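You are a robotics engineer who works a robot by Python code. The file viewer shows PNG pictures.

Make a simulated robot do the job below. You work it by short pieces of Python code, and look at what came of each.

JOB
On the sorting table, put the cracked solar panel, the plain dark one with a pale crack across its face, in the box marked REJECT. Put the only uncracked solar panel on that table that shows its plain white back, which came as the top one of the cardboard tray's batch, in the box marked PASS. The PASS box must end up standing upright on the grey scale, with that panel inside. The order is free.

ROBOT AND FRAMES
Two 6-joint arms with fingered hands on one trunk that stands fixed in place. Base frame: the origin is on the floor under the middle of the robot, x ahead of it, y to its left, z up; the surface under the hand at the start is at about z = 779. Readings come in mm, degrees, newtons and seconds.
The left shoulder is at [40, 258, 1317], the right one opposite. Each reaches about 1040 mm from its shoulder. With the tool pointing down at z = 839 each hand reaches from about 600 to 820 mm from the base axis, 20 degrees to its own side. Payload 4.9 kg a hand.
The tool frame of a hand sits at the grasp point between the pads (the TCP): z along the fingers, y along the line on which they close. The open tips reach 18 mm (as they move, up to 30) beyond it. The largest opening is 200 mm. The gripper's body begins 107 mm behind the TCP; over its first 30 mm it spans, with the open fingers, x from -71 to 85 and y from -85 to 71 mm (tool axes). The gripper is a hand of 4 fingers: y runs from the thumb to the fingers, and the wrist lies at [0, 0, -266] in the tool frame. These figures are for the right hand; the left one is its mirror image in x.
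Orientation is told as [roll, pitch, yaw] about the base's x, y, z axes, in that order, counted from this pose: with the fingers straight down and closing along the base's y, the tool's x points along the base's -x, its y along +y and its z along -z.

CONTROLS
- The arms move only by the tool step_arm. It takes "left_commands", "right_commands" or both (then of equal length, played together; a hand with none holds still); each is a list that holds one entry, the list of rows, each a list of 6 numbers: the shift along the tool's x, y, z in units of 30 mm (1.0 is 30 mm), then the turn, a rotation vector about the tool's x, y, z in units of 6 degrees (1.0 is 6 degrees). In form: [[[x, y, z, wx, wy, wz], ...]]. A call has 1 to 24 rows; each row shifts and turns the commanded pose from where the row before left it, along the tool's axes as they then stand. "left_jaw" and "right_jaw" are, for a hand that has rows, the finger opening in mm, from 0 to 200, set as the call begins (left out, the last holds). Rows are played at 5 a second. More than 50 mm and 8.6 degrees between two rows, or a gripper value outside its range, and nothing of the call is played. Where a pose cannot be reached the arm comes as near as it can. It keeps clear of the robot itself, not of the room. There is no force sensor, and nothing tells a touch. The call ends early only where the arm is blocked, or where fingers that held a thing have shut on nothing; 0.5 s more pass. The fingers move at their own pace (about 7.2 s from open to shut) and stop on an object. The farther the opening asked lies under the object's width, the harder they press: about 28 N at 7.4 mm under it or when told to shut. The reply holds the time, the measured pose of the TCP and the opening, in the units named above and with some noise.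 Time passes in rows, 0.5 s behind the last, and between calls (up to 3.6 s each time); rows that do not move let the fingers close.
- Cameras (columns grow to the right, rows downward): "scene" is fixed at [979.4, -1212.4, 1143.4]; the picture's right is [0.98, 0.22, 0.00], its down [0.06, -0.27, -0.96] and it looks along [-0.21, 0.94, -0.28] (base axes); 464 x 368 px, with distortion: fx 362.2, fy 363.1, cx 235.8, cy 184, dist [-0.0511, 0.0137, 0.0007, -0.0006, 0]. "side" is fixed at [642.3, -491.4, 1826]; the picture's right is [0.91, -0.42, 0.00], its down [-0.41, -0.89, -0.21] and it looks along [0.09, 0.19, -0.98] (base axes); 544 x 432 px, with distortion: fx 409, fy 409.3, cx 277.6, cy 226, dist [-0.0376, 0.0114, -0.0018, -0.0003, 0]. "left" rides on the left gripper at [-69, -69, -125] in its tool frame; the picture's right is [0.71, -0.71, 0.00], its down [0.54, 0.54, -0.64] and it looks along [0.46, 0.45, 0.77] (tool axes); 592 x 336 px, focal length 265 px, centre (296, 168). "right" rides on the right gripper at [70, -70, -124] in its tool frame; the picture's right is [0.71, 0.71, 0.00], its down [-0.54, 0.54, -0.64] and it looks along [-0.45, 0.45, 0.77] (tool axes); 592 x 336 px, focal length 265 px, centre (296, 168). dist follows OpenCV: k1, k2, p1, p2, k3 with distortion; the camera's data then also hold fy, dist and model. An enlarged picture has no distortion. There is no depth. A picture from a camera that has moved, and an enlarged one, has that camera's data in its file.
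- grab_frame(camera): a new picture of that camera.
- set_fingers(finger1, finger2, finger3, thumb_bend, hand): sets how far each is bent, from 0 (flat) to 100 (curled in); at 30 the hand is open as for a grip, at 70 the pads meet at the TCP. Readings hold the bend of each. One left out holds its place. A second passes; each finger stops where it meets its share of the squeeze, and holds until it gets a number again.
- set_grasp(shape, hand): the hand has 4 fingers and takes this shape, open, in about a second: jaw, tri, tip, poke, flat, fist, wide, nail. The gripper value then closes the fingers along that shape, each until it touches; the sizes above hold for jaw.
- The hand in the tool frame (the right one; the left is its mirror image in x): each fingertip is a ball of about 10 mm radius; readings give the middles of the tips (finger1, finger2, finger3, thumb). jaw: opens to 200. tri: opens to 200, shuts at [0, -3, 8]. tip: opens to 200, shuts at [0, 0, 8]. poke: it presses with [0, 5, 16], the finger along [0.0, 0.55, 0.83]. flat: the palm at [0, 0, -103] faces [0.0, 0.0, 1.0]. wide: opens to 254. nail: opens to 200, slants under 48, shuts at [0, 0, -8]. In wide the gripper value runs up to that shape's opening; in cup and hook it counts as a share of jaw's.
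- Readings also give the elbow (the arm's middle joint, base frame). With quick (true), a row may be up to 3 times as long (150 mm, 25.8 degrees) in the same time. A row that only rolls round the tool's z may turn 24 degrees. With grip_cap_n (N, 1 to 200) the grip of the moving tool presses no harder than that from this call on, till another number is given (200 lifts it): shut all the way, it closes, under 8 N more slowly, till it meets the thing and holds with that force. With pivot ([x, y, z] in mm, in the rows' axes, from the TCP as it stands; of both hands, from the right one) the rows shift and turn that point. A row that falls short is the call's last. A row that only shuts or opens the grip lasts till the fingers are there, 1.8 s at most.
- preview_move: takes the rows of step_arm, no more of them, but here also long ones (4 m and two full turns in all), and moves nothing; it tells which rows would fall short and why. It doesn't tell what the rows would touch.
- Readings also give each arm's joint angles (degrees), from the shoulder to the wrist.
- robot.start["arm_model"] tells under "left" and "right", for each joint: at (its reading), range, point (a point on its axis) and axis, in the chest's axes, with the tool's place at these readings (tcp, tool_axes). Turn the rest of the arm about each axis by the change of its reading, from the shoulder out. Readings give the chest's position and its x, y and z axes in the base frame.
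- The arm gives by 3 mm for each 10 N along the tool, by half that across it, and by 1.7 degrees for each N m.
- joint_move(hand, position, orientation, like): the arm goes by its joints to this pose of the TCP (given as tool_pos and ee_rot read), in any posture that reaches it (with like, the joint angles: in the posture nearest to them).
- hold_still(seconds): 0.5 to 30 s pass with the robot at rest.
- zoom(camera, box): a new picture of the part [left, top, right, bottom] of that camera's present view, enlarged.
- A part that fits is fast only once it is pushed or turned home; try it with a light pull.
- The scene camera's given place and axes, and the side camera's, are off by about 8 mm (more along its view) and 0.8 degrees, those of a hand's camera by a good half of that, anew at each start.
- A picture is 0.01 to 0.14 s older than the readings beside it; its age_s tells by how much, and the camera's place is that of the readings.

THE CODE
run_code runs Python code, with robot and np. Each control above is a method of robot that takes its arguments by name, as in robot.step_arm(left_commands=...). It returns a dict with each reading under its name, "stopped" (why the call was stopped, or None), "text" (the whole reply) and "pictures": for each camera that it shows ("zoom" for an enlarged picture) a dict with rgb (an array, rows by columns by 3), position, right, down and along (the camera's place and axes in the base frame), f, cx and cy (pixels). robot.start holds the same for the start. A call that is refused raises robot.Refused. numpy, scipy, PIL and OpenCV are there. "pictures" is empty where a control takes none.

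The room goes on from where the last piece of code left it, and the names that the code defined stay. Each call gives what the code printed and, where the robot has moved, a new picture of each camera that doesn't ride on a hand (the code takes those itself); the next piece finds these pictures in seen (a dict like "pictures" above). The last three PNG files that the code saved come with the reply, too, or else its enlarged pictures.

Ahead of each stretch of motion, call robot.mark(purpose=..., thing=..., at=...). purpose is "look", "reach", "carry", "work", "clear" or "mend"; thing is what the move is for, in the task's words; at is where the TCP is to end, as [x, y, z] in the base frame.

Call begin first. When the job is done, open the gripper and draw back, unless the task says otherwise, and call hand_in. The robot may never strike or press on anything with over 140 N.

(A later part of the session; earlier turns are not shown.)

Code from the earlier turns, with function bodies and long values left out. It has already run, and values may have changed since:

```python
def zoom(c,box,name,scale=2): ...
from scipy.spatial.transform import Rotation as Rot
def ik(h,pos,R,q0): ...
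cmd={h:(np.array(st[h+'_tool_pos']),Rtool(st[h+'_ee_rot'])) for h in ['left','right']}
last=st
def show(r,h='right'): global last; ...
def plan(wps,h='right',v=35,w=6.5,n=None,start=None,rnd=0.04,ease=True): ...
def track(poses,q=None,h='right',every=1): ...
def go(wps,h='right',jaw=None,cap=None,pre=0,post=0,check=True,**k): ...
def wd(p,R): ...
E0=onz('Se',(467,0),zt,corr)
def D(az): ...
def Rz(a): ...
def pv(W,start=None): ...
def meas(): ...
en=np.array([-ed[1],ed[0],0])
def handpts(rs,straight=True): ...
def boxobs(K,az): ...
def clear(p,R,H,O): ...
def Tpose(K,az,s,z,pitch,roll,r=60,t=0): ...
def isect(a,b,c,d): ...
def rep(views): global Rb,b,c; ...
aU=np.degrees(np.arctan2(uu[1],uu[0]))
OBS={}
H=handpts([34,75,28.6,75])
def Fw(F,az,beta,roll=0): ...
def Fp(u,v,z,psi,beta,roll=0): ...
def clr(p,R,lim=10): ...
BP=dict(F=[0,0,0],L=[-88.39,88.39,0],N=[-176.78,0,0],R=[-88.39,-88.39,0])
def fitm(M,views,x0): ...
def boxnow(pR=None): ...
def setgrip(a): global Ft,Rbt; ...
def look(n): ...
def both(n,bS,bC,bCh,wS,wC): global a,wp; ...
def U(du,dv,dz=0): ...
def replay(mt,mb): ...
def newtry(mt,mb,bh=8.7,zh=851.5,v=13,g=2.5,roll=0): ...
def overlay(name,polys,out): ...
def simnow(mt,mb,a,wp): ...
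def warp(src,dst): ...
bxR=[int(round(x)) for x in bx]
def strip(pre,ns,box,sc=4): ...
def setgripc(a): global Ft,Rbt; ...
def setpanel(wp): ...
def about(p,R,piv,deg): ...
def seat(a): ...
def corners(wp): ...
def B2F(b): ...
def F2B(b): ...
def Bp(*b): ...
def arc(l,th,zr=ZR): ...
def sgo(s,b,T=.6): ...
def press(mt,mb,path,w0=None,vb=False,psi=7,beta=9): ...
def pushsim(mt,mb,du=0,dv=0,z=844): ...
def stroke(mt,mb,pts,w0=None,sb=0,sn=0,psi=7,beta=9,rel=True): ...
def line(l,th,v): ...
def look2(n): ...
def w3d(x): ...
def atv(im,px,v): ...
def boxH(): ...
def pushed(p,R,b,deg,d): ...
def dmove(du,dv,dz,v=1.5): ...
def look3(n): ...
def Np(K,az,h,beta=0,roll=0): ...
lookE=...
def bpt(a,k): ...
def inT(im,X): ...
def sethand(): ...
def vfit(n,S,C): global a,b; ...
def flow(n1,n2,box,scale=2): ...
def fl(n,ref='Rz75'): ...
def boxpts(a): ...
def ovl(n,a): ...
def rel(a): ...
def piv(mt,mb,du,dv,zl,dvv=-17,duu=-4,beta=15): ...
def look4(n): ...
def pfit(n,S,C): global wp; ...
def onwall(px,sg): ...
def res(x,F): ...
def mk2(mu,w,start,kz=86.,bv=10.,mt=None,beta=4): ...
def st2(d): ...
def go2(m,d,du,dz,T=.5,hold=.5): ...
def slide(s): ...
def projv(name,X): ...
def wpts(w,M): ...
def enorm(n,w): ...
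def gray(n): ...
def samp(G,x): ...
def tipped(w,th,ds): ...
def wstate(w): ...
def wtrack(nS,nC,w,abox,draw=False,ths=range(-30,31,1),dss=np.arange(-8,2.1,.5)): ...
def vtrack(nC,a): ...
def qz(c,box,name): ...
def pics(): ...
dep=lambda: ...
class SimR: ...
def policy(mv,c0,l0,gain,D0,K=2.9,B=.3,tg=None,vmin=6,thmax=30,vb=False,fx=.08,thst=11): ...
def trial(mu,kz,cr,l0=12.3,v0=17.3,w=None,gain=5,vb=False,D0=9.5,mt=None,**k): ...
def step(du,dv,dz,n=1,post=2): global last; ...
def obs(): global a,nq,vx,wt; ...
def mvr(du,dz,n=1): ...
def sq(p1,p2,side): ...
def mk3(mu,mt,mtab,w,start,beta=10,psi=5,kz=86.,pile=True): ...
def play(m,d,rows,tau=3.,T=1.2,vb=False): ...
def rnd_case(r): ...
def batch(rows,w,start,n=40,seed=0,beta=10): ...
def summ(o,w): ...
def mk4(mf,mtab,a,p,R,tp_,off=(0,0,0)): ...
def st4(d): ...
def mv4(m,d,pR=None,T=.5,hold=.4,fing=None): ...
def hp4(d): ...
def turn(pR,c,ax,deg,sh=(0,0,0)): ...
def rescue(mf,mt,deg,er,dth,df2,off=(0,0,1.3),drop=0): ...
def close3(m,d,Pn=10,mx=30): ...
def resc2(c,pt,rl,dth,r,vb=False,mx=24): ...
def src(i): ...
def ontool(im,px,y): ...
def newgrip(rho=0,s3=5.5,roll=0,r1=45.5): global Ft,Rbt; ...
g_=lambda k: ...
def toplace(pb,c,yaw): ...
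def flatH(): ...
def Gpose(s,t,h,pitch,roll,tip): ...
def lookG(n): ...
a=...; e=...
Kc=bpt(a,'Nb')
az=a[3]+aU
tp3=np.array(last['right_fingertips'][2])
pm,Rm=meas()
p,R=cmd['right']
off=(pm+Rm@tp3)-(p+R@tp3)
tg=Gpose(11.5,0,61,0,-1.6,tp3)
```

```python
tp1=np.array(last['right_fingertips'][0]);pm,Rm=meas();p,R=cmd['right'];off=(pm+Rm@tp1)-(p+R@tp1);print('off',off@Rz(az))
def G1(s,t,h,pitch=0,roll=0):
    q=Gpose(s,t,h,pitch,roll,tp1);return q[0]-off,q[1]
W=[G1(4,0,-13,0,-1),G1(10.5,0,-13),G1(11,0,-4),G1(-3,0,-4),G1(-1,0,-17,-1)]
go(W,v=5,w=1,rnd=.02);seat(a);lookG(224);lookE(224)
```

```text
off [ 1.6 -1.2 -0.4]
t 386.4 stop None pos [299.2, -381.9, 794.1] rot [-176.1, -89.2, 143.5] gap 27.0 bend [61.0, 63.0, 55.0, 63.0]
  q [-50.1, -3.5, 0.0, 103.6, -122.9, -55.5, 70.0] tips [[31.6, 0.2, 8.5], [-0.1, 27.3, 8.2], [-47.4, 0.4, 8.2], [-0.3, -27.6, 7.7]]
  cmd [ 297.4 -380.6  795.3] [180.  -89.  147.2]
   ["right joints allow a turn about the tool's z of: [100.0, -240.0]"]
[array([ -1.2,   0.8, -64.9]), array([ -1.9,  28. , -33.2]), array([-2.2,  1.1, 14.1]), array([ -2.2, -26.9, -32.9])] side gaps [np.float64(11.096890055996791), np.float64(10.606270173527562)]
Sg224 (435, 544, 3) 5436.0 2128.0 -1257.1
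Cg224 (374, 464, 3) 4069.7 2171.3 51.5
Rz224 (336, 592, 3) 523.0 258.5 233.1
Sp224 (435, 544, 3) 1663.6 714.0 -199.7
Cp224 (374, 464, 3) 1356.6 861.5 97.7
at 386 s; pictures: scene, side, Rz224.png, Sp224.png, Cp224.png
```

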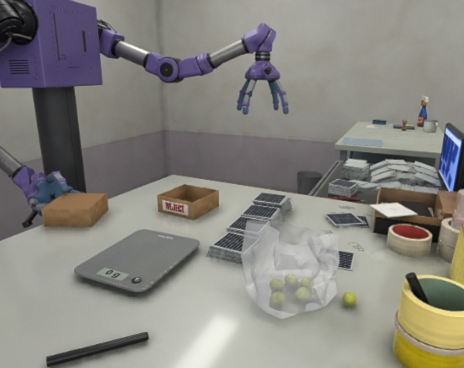

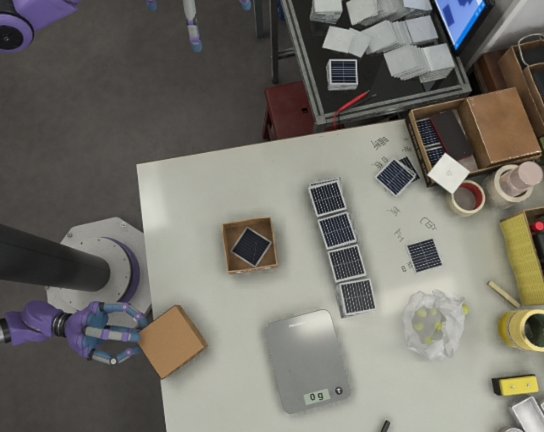

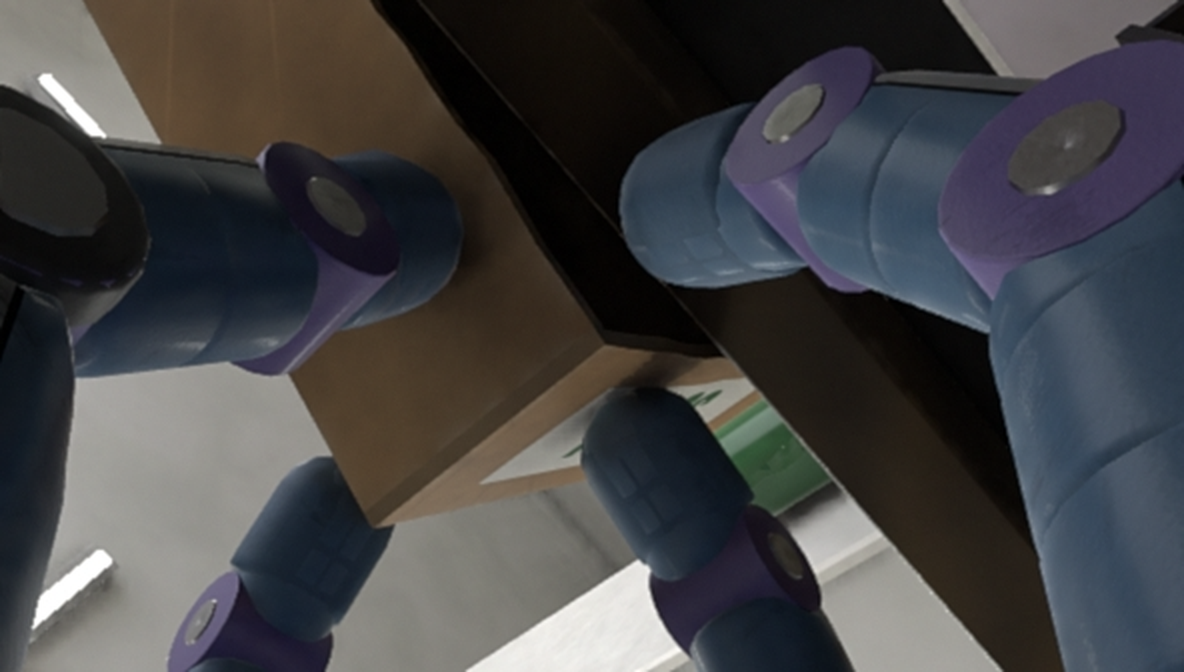

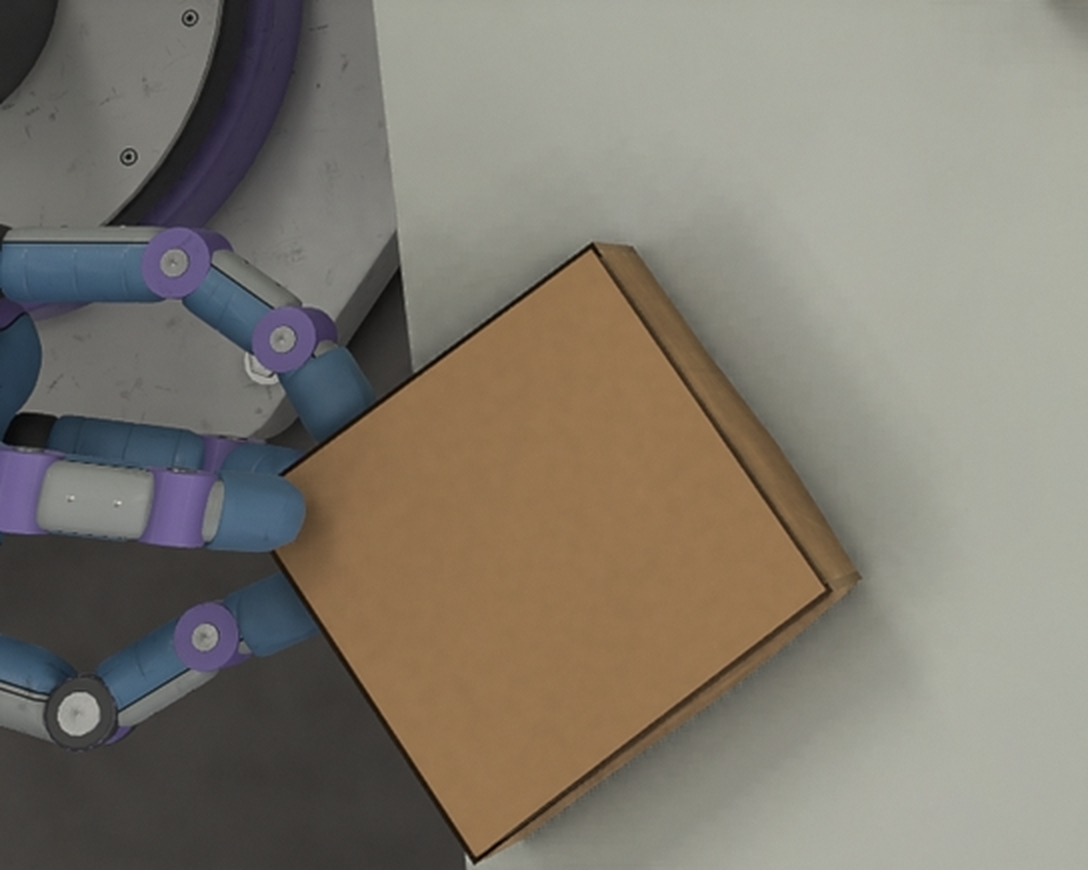

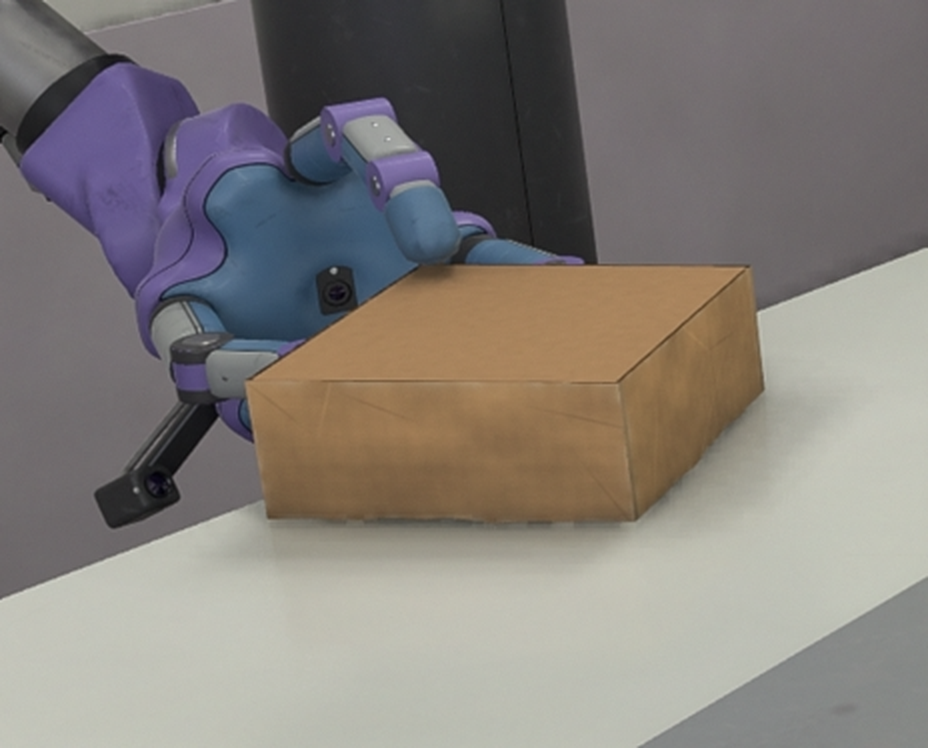

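```python
a,e=fitm(BP,{'Sp224':dict(F=(830,590),L=(593,242),R=(474,862),Fb=(862,578),Lb=(633,247)),'Cp224':dict(F=(619,383),L=(750,266),R=(245,381),Fb=(637,520),Rb=(268,518),Lb=(765,389))},a);print(a,e);seat(a)
Kc=bpt(a,'Nb');az=a[3]+aU;print(Kc,az,(E0-Kc)@en);Kc[2]=778.4
tc=np.array([0,0,8.]);pm,Rm=meas();p,R=cmd['right'];off=(pm+Rm@tc)-(p+R@tc);print('off',off@Rz(az),(pm+Rm@tc-Kc)@Rz(az))
q=Gpose(12.5,0,11.6,-2.2,0,tc);go([(q[0]-off,q[1])],n=3);seat(a);zoom('right',bxR,'Rz225a')
show(robot.set_fingers(finger1=72,hand='right'))
for i in range(3):
    r0=last['right_fingertips'][0][0];show(robot.hold_still(seconds=.6))
    if abs(last['right_fingertips'][0][0]-r0)<.8: break
lookG(225);lookE(225)
```

```text
[-655.6 -265.8  828.3  -21.3   -0.2    0. ] 1.8
[array([ 13. ,   0.9, -65. ]), array([ 12.3,  28. , -33.4]), array([11.9,  1.1, 14. ]), array([ 12. , -26.9, -33.1])] side gaps [np.float64(1.134737656086477), np.float64(0.5335349570253669)]
[ 295.4 -380.2  777.6] -32.86472577154351 39.84216623519858
off [ 2.2 -0.1 -1.3] [12.1  0.7 15.8]
t 387.5 stop None pos [298.6, -383.9, 788.6] rot [-178.6, -87.9, 146.0] gap 27.0 bend [61.0, 63.0, 55.0, 63.0]
  q [-49.1, -3.2, 0.0, 101.6, -123.3, -57.7, 72.0] tips [[31.6, 0.2, 8.5], [-0.1, 27.3, 8.2], [-47.6, -0.4, 7.9], [-0.3, -27.6, 7.7]]
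  cmd [ 297.4 -381.4  791. ] [180.  -87.8 147.1]
   ["right joints allow a turn about the tool's z of: [100.0, -240.0]"]
[array([ 14.3,  -1.1, -70.3]), array([ 12.8,  26. , -38.7]), array([11.1, -1.7,  8.8]), array([ 12.6, -28.9, -38.4])] side gaps [np.float64(-0.6763310849925084), np.float64(1.562869744242768)]
Rz225a (336, 592, 3) 523.0 258.5 233.1
t 388.8 stop None pos [298.6, -384.0, 788.2] rot [-179.2, -88.0, 146.6] gap 14.8 bend [69.0, 63.0, 55.0, 63.0]
  q [-49.1, -3.2, 0.0, 101.5, -123.3, -57.6, 72.0] tips [[13.4, -0.3, 8.9], [-0.1, 27.3, 8.2], [-49.6, -1.0, 7.2], [-0.3, -27.6, 7.7]]
  cmd [ 297.4 -381.4  791. ] [180.  -87.8 147.1]
t 389.4 stop None pos [298.6, -384.0, 788.7] rot [-178.8, -87.8, 146.2] gap 14.3 bend [69.0, 63.0, 54.0, 63.0]
  q [-49.1, -3.2, 0.0, 101.5, -123.3, -57.8, 72.1] tips [[10.8, 0.0, 8.6], [0.1, 27.6, 7.7], [-49.3, -0.4, 7.7], [-0.3, -27.6, 7.7]]
  cmd [ 297.4 -381.4  791. ] [180.  -87.8 147.1]
t 390.0 stop None pos [298.7, -384.0, 788.8] rot [-179.0, -87.8, 146.4] gap 14.4 bend [69.0, 63.0, 54.0, 62.0]
  q [-49.0, -3.1, 0.0, 101.4, -123.4, -58.0, 72.3] tips [[11.0, 0.2, 8.7], [-0.6, 27.2, 7.7], [-47.2, -1.1, 8.7], [-0.1, -28.0, 6.1]]
  cmd [ 297.4 -381.4  791. ] [180.  -87.8 147.1]
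Sg225 (435, 544, 3) 5436.0 2128.0 -1257.1
Cg225 (374, 464, 3) 4069.7 2171.3 51.5
Rz225 (336, 592, 3) 523.0 258.5 233.1
Sp225 (435, 544, 3) 1663.6 714.0 -199.7
Cp225 (374, 464, 3) 1356.6 861.5 97.7
at 390 s; pictures: scene, side, Rz225.png, Sp225.png, Cp225.png
```

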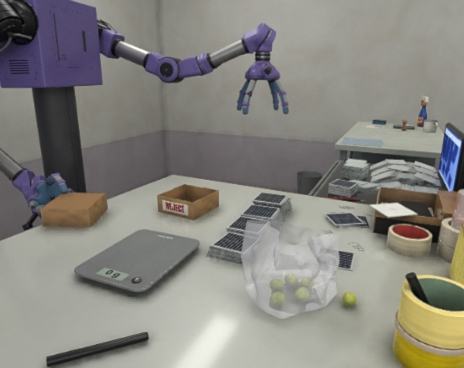

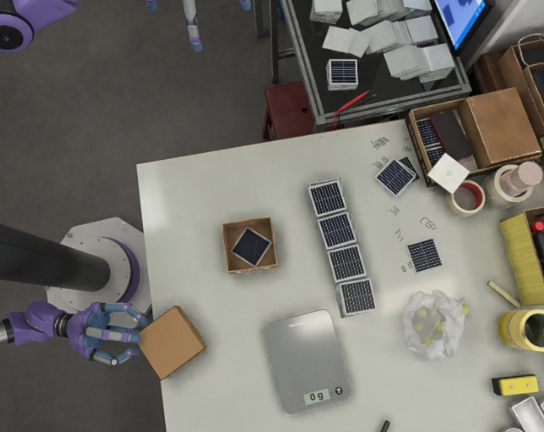

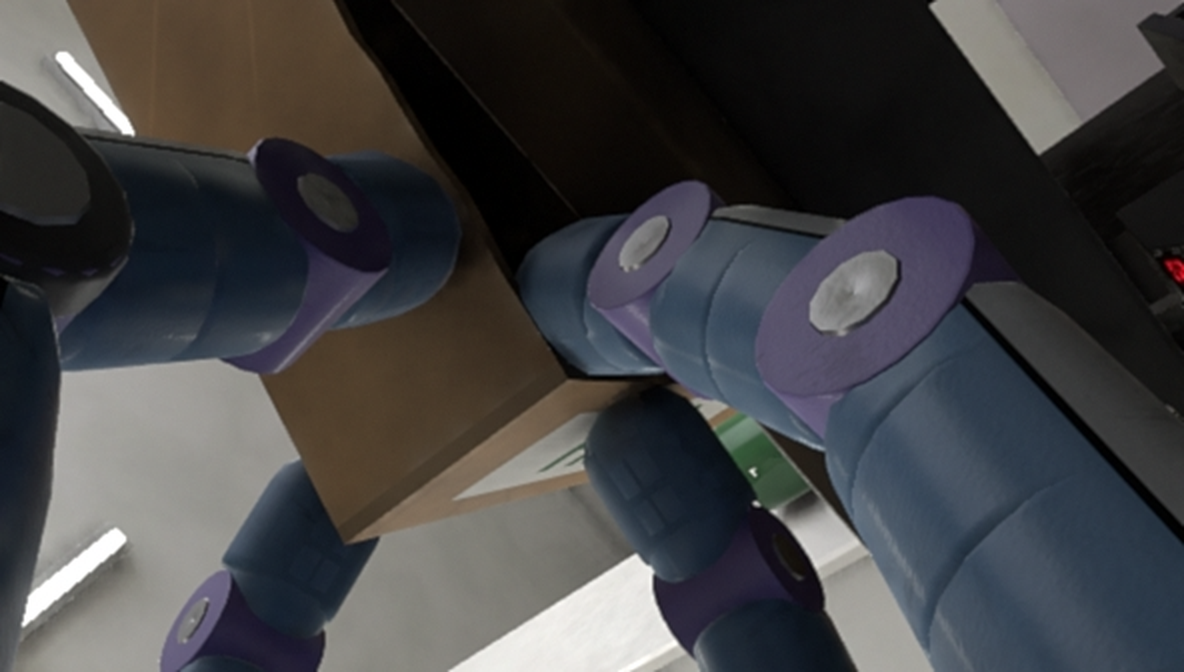

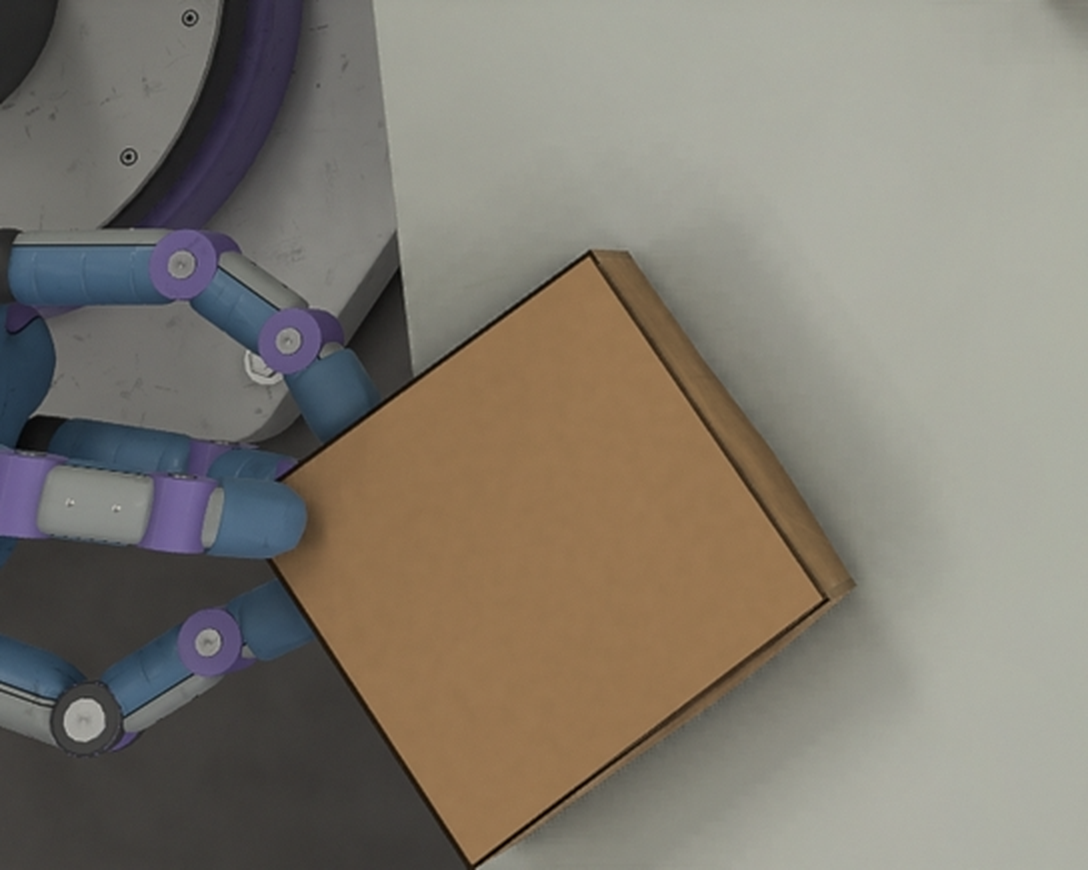

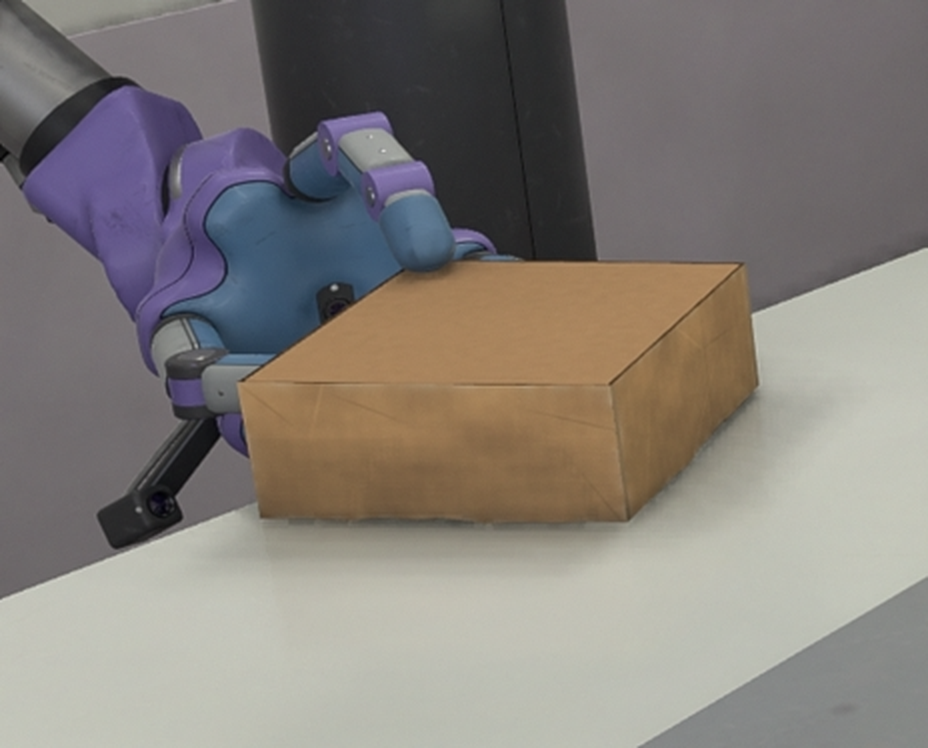

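```python
robot.mark(purpose="mend",thing="PASS box, lift it by the new pinch",at=[float(x) for x in cmd['right'][0]+[0,0,30]])
p,R=cmd['right'];go([(p+[0,0,30],R)],n=6,post=2)
lookG(226);lookE(226)
```

```text
t 391.6 stop None pos [300.5, -382.2, 819.4] rot [-179.2, -88.0, 146.5] gap 14.3 bend [69.0, 63.0, 55.0, 62.0]
  q [-52.0, -3.7, 0.0, 107.7, -123.0, -54.6, 68.5] tips [[11.0, 0.2, 8.7], [-0.6, 27.2, 7.7], [-47.2, -1.1, 8.7], [-0.1, -28.0, 6.1]]
  cmd [ 297.4 -381.4  821. ] [180.  -87.8 147.1]
   ["right joints allow a turn about the tool's z of: [100.0, -240.0]"]
Sg226 (435, 544, 3) 5436.0 2128.0 -1257.1
Cg226 (374, 464, 3) 4069.7 2171.3 51.5
Rz226 (336, 592, 3) 523.0 258.5 233.1
Sp226 (435, 544, 3) 1663.6 714.0 -199.7
Cp226 (374, 464, 3) 1356.6 861.5 97.7
at 392 s; pictures: scene, side, Rz226.png, Sp226.png, Cp226.png
```

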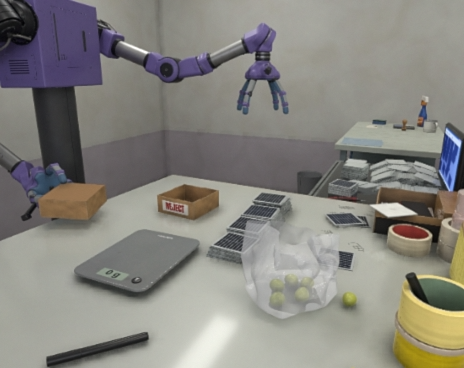

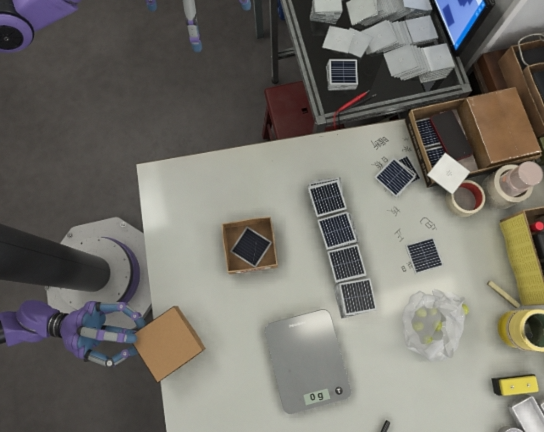

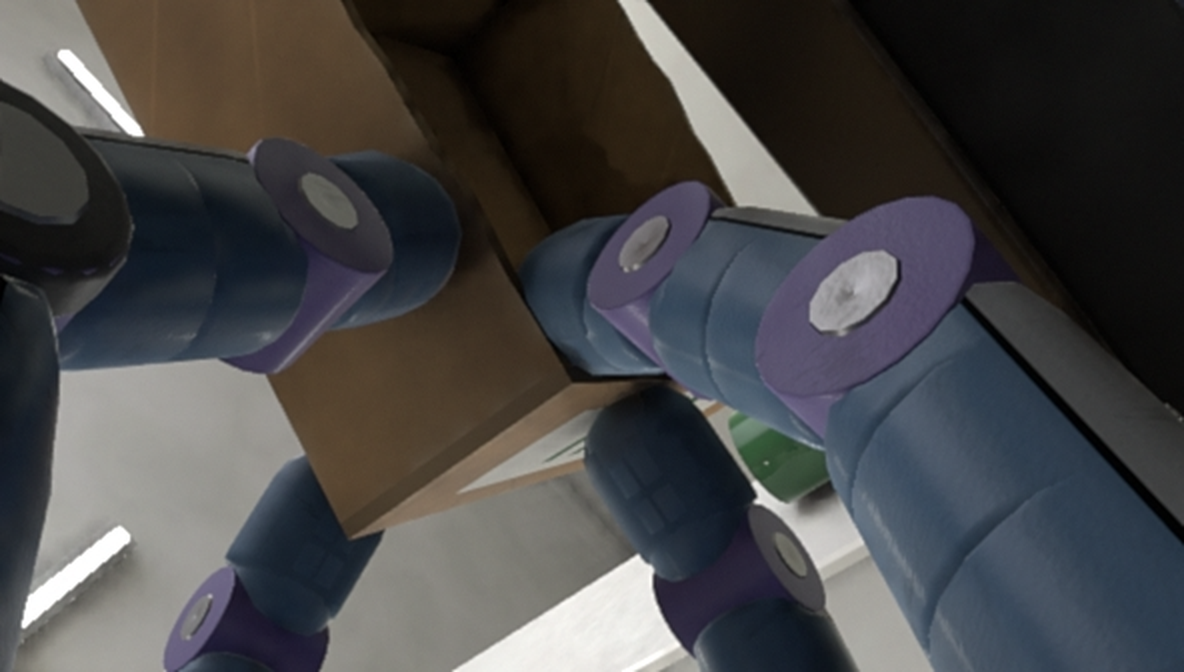

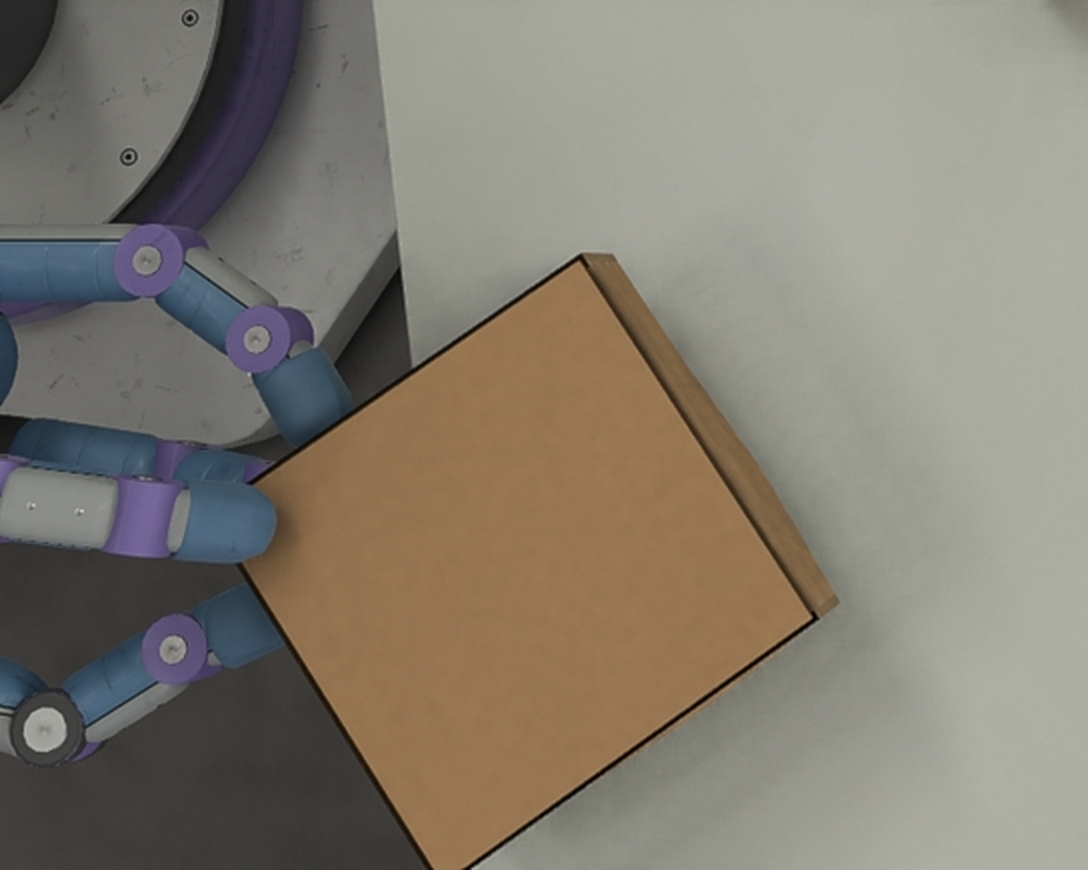

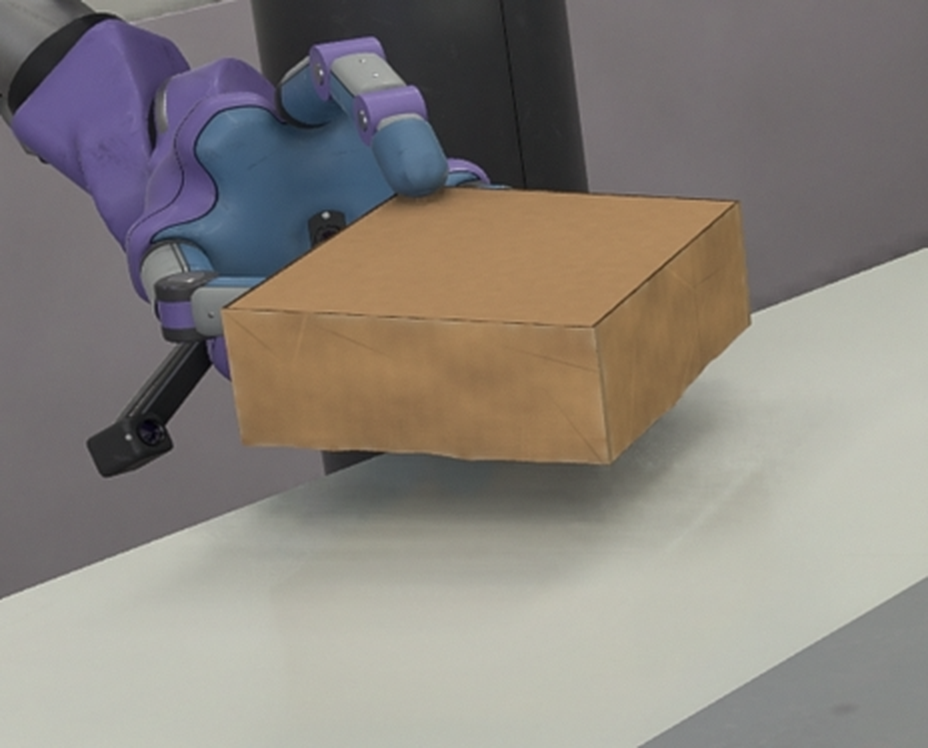

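```python
a,e=fitm(BP,{'Sp226':dict(F=(818,618),L=(582,254),Fb=(840,602),Lb=(613,256)),'Cp226':dict(F=(594,327),L=(739,201),R=(221,309),Fb=(610,464),Rb=(243,444),Lb=(751,323))},a);print(a,e);seat(a);rel(a)
show(robot.hold_still(seconds=2));lookE(227)
print('plate corner',flow('Rz226','Rz227',(310,480,400,570)),'rim corner',flow('Rz226','Rz227',(530,340,600,410)),'far corner C',flow('Cp226','Cp227',(560,300,680,480)),'S',flow('Sp226','Sp227',(760,560,860,660)))
```

```text
[-656.4 -272.2  849.7  -23.     3.4    0.4] 2.0
[array([ 15.7,   2.3, -50.6]), array([ 12.7,  29.3, -39.5]), array([10.2,  1.4,  7.3]), array([ 13. , -25.9, -39.6])] side gaps [np.float64(1.7360911064262528), np.float64(-0.849183796299485)]
N,Nb in tool [array([-40.9,  -2.1,  -2.2]), array([ 8.9, -1.6, -6.9])] yaw,-rho,roll [-1.9  5.4  0.4]
t 393.6 stop None pos [300.5, -382.2, 819.4] rot [-178.9, -87.9, 146.3] gap 14.3 bend [69.0, 63.0, 55.0, 62.0]
  q [-52.0, -3.7, 0.0, 107.6, -123.0, -54.7, 68.5] tips [[11.0, 0.2, 8.7], [-0.6, 27.2, 7.7], [-47.2, -1.1, 8.7], [-0.1, -28.0, 6.1]]
  cmd [ 297.4 -381.4  821. ] [180.  -87.8 147.1]
Rz227 (336, 592, 3) 523.0 258.5 233.1
Sp227 (435, 544, 3) 1663.6 714.0 -199.7
Cp227 (374, 464, 3) 1356.6 861.5 97.7
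plate corner (array([-0.1, -0. ]), 1.0) rim corner (array([-0., -0.]), 0.999) far corner C (array([ 0.3, -0.2]), 0.998) S (array([ 0.2, -0.3]), 0.998)
at 394 s; pictures: scene, side, Rz227.png, Sp227.png, Cp227.png
```

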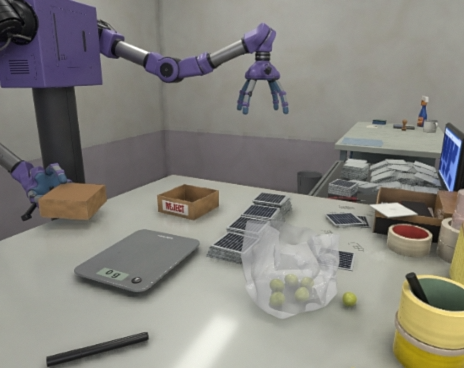

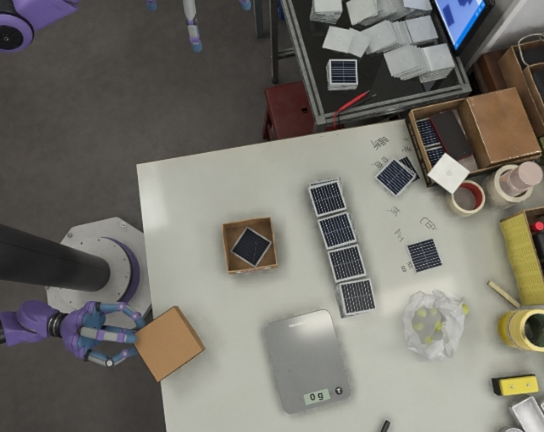

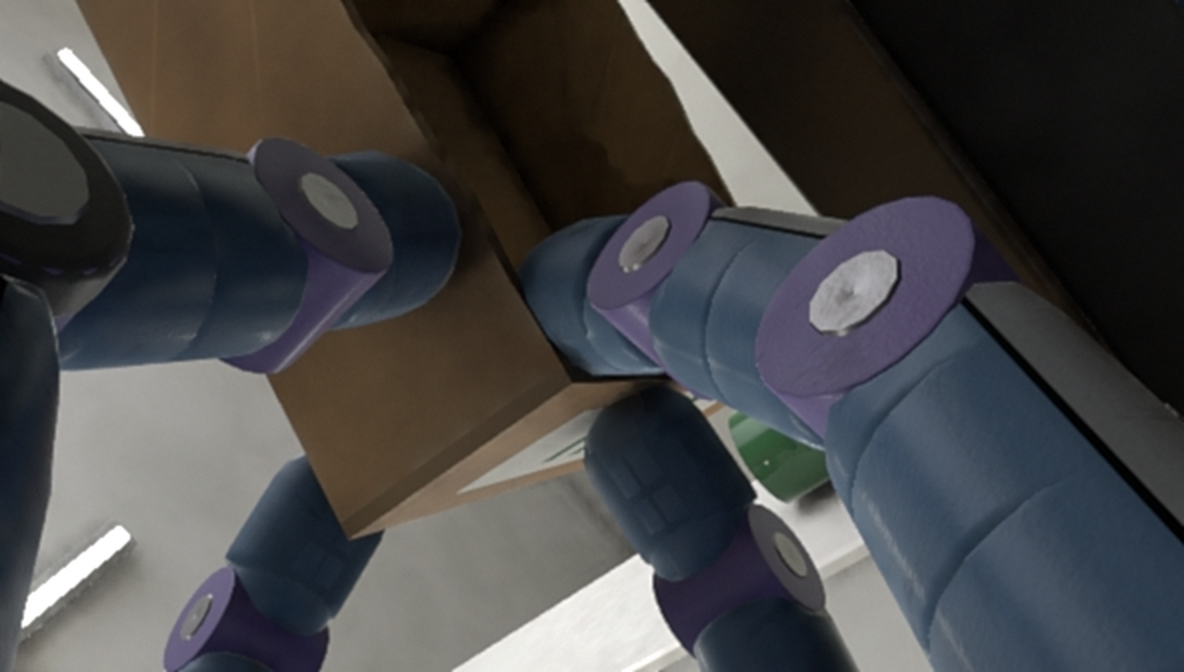

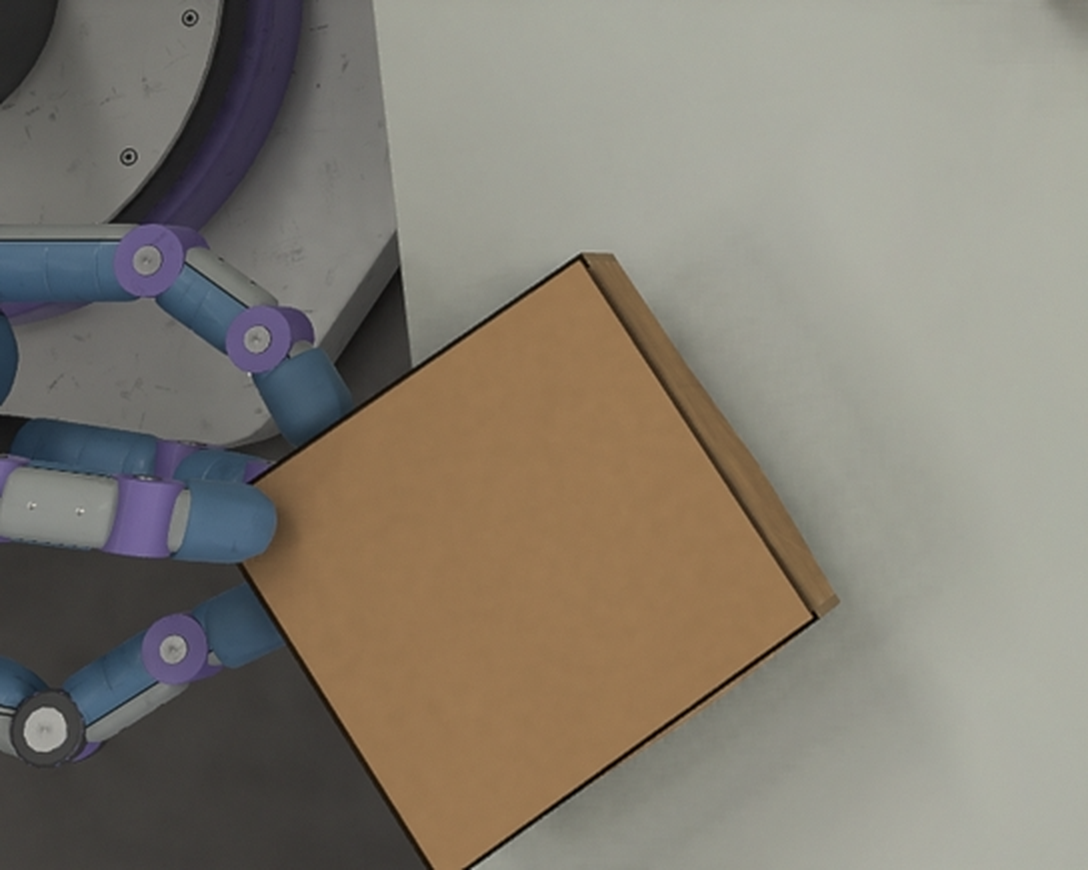

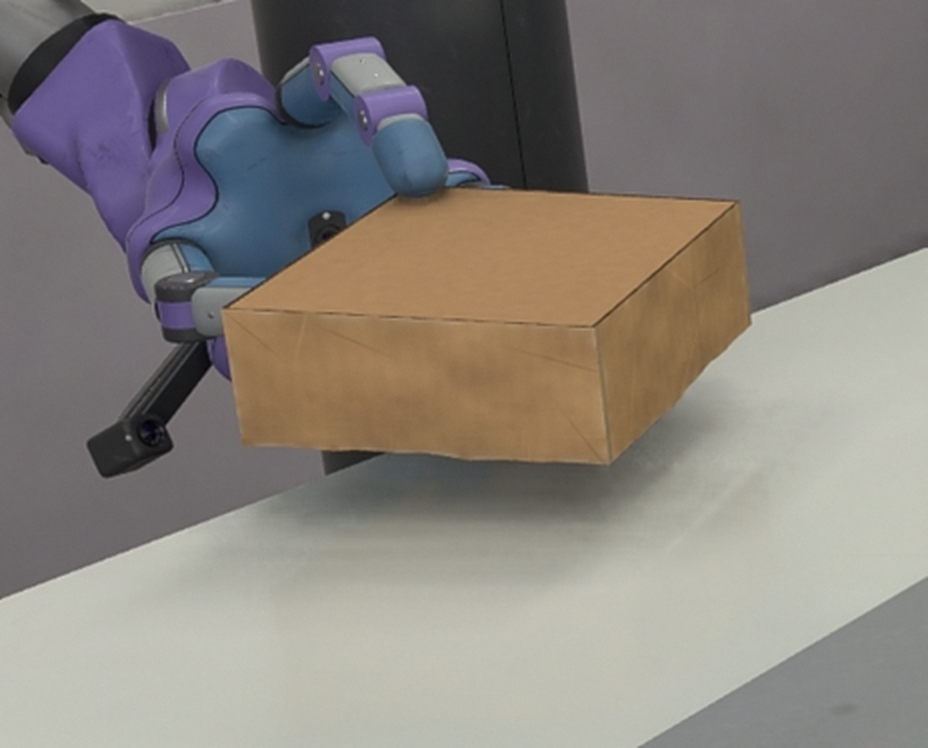

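```python
setgripc(a);H.update(handpts([11,27.3,48,28],straight=False));OBS.pop('pass',None)
def Bw(V,az,beta,roll=0): return Fw(np.array(V,float)+Rot.from_euler('ZYX',[az,beta,roll],degrees=True).apply([0,0,50]),az,beta,roll)
for be in (16,18,20,22,24,27):
    p,R=Bp(-8,17,845,3.5,be,0);p2_,R2_=Bp(-18,17,820,3.5,be,0);print('press',be,round(wd(p,R),1),round(wd(p2_,R2_),1),{k:v for k,v in clr(p2_,R2_,12).items() if 'box' not in k},ik('right',p,R,np.array([44,3,0,40,-5,-14,-76.]))[0])
V0=bpt(a,'Fb')
W=[Bw(V0+[25,-8,45],-33,7),Bw([600,-515,845],-28,15),Bw([694,-542,820],-24,21),Bw([690,-540,803],-24,21)]
rows,poses=plan(W,v=20,w=2,rnd=.03);print(len(rows));track(poses,every=4);cl=[clr(p,R,12) for p,R in poses];print(cl);t=pv(W);print(t)
if 'every row' in t and not any(k for c in cl for k in c if k!='scale/box'):
    robot.mark(purpose="mend",thing="PASS box, try the new pinch with a light press on the scale",at=[float(x) for x in W[-1][0]])
    go(W,v=20,w=2,rnd=.03)
    def lookS(n): zoom('right',bxR,'Rz%d'%n);zoom('side',[215,295,360,411],'Ss%d'%n);zoom('scene',[80,185,205,285],'Cs%d'%n)
    lookS(228);print('plate corner',flow('Rz226','Rz228',(310,480,400,570)))
```

```text
Ft [-22.   -6.4 176.8]
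press 16 765.9 769.6 {'s1/f1': -3.0, 's1/palm': 6.9, 's2/cam': -5.7, 's3/cam': 9.8} [  48.     1.4    0.    26.1 -134.6   -8.4   51. ]
press 18 762.4 765.6 {'s1/f1': 4.6, 's2/cam': 4.6} [ 47.4   1.5   0.   29.4 -95.9  -5.7  10.9]
press 20 759.8 762.5 {} [ 47.4   1.5   0.   31.6 -51.3  -6.8 -33.1]
press 22 758.0 760.1 {} [ 47.9   1.6   0.   33.  -29.3 -10.  -53.4]
press 24 757.0 758.6 {} [ 48.7   1.7   0.   33.7 -18.7 -13.5 -62.1]
press 27 757.1 757.9 {} [ 50.5   1.8   0.   33.6 -10.2 -18.6 -67.8]
19
0 [ 300.3 -382.9  827.7] [-178.6  -88.2  145.9] [ -52.9   -3.9    0.   109.4 -122.7  -53.4   67.2] 0.0
4 [ 336.3 -399.   879.3] [ -7.9 -87.7 -22.8] [ -54.8    1.6    0.   121.9 -107.2  -42.9   47.3] 0.0
8 [ 406.8 -421.5  892. ] [ -2.1 -83.5 -26. ] [-47.   12.9   0.  124.3 -77.7 -41.2  24.1] 0.0
12 [ 476.8 -446.1  898.6] [ -0.3 -79.2 -25. ] [-37.8  24.5   0.  122.9 -50.8 -44.2   9.2] 0.0
16 [ 543.3 -474.1  890.8] [  0.4 -75.  -22.8] [-28.1  31.9   0.  116.7 -32.2 -43.   -1. ] 0.0
18 [ 545.6 -474.8  875.5] [  0.5 -74.6 -22.7] [-27.3  30.1   0.  114.4 -34.1 -40.5  -1.7] 0.0
[{}, {}, {}, {}, {}, {}, {}, {}, {}, {}, {}, {}, {}, {}, {}, {}, {}, {}, {'scale/box': 7.0}]
every row is in reach
t 397.9 stop None pos [546.2, -475.2, 874.8] rot [-0.3, -75.0, -22.1] gap 14.3 bend [69.0, 63.0, 55.0, 62.0]
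  q [-27.2, 30.0, 0.0, 114.1, -35.1, -40.3, -1.3] tips [[11.0, 0.2, 8.7], [-0.6, 27.2, 7.7], [-46.8, -0.4, 9.0], [-0.1, -28.0, 6.1]]
  cmd [ 545.6 -474.8  875.5] [  0.5 -74.6 -22.7]
   ["right joints allow a turn about the tool's z of: [170.0, -170.0]"]
Rz228 (336, 592, 3) 523.0 258.5 233.1
Ss228 (435, 544, 3) 1508.9 234.9 -254.9
Cs228 (374, 464, 3) 1325.7 576.6 -1.3
plate corner (array([ 0.7, -0.1]), 0.975)
at 398 s; pictures: scene, side, Rz228.png, Ss228.png, Cs228.png
```

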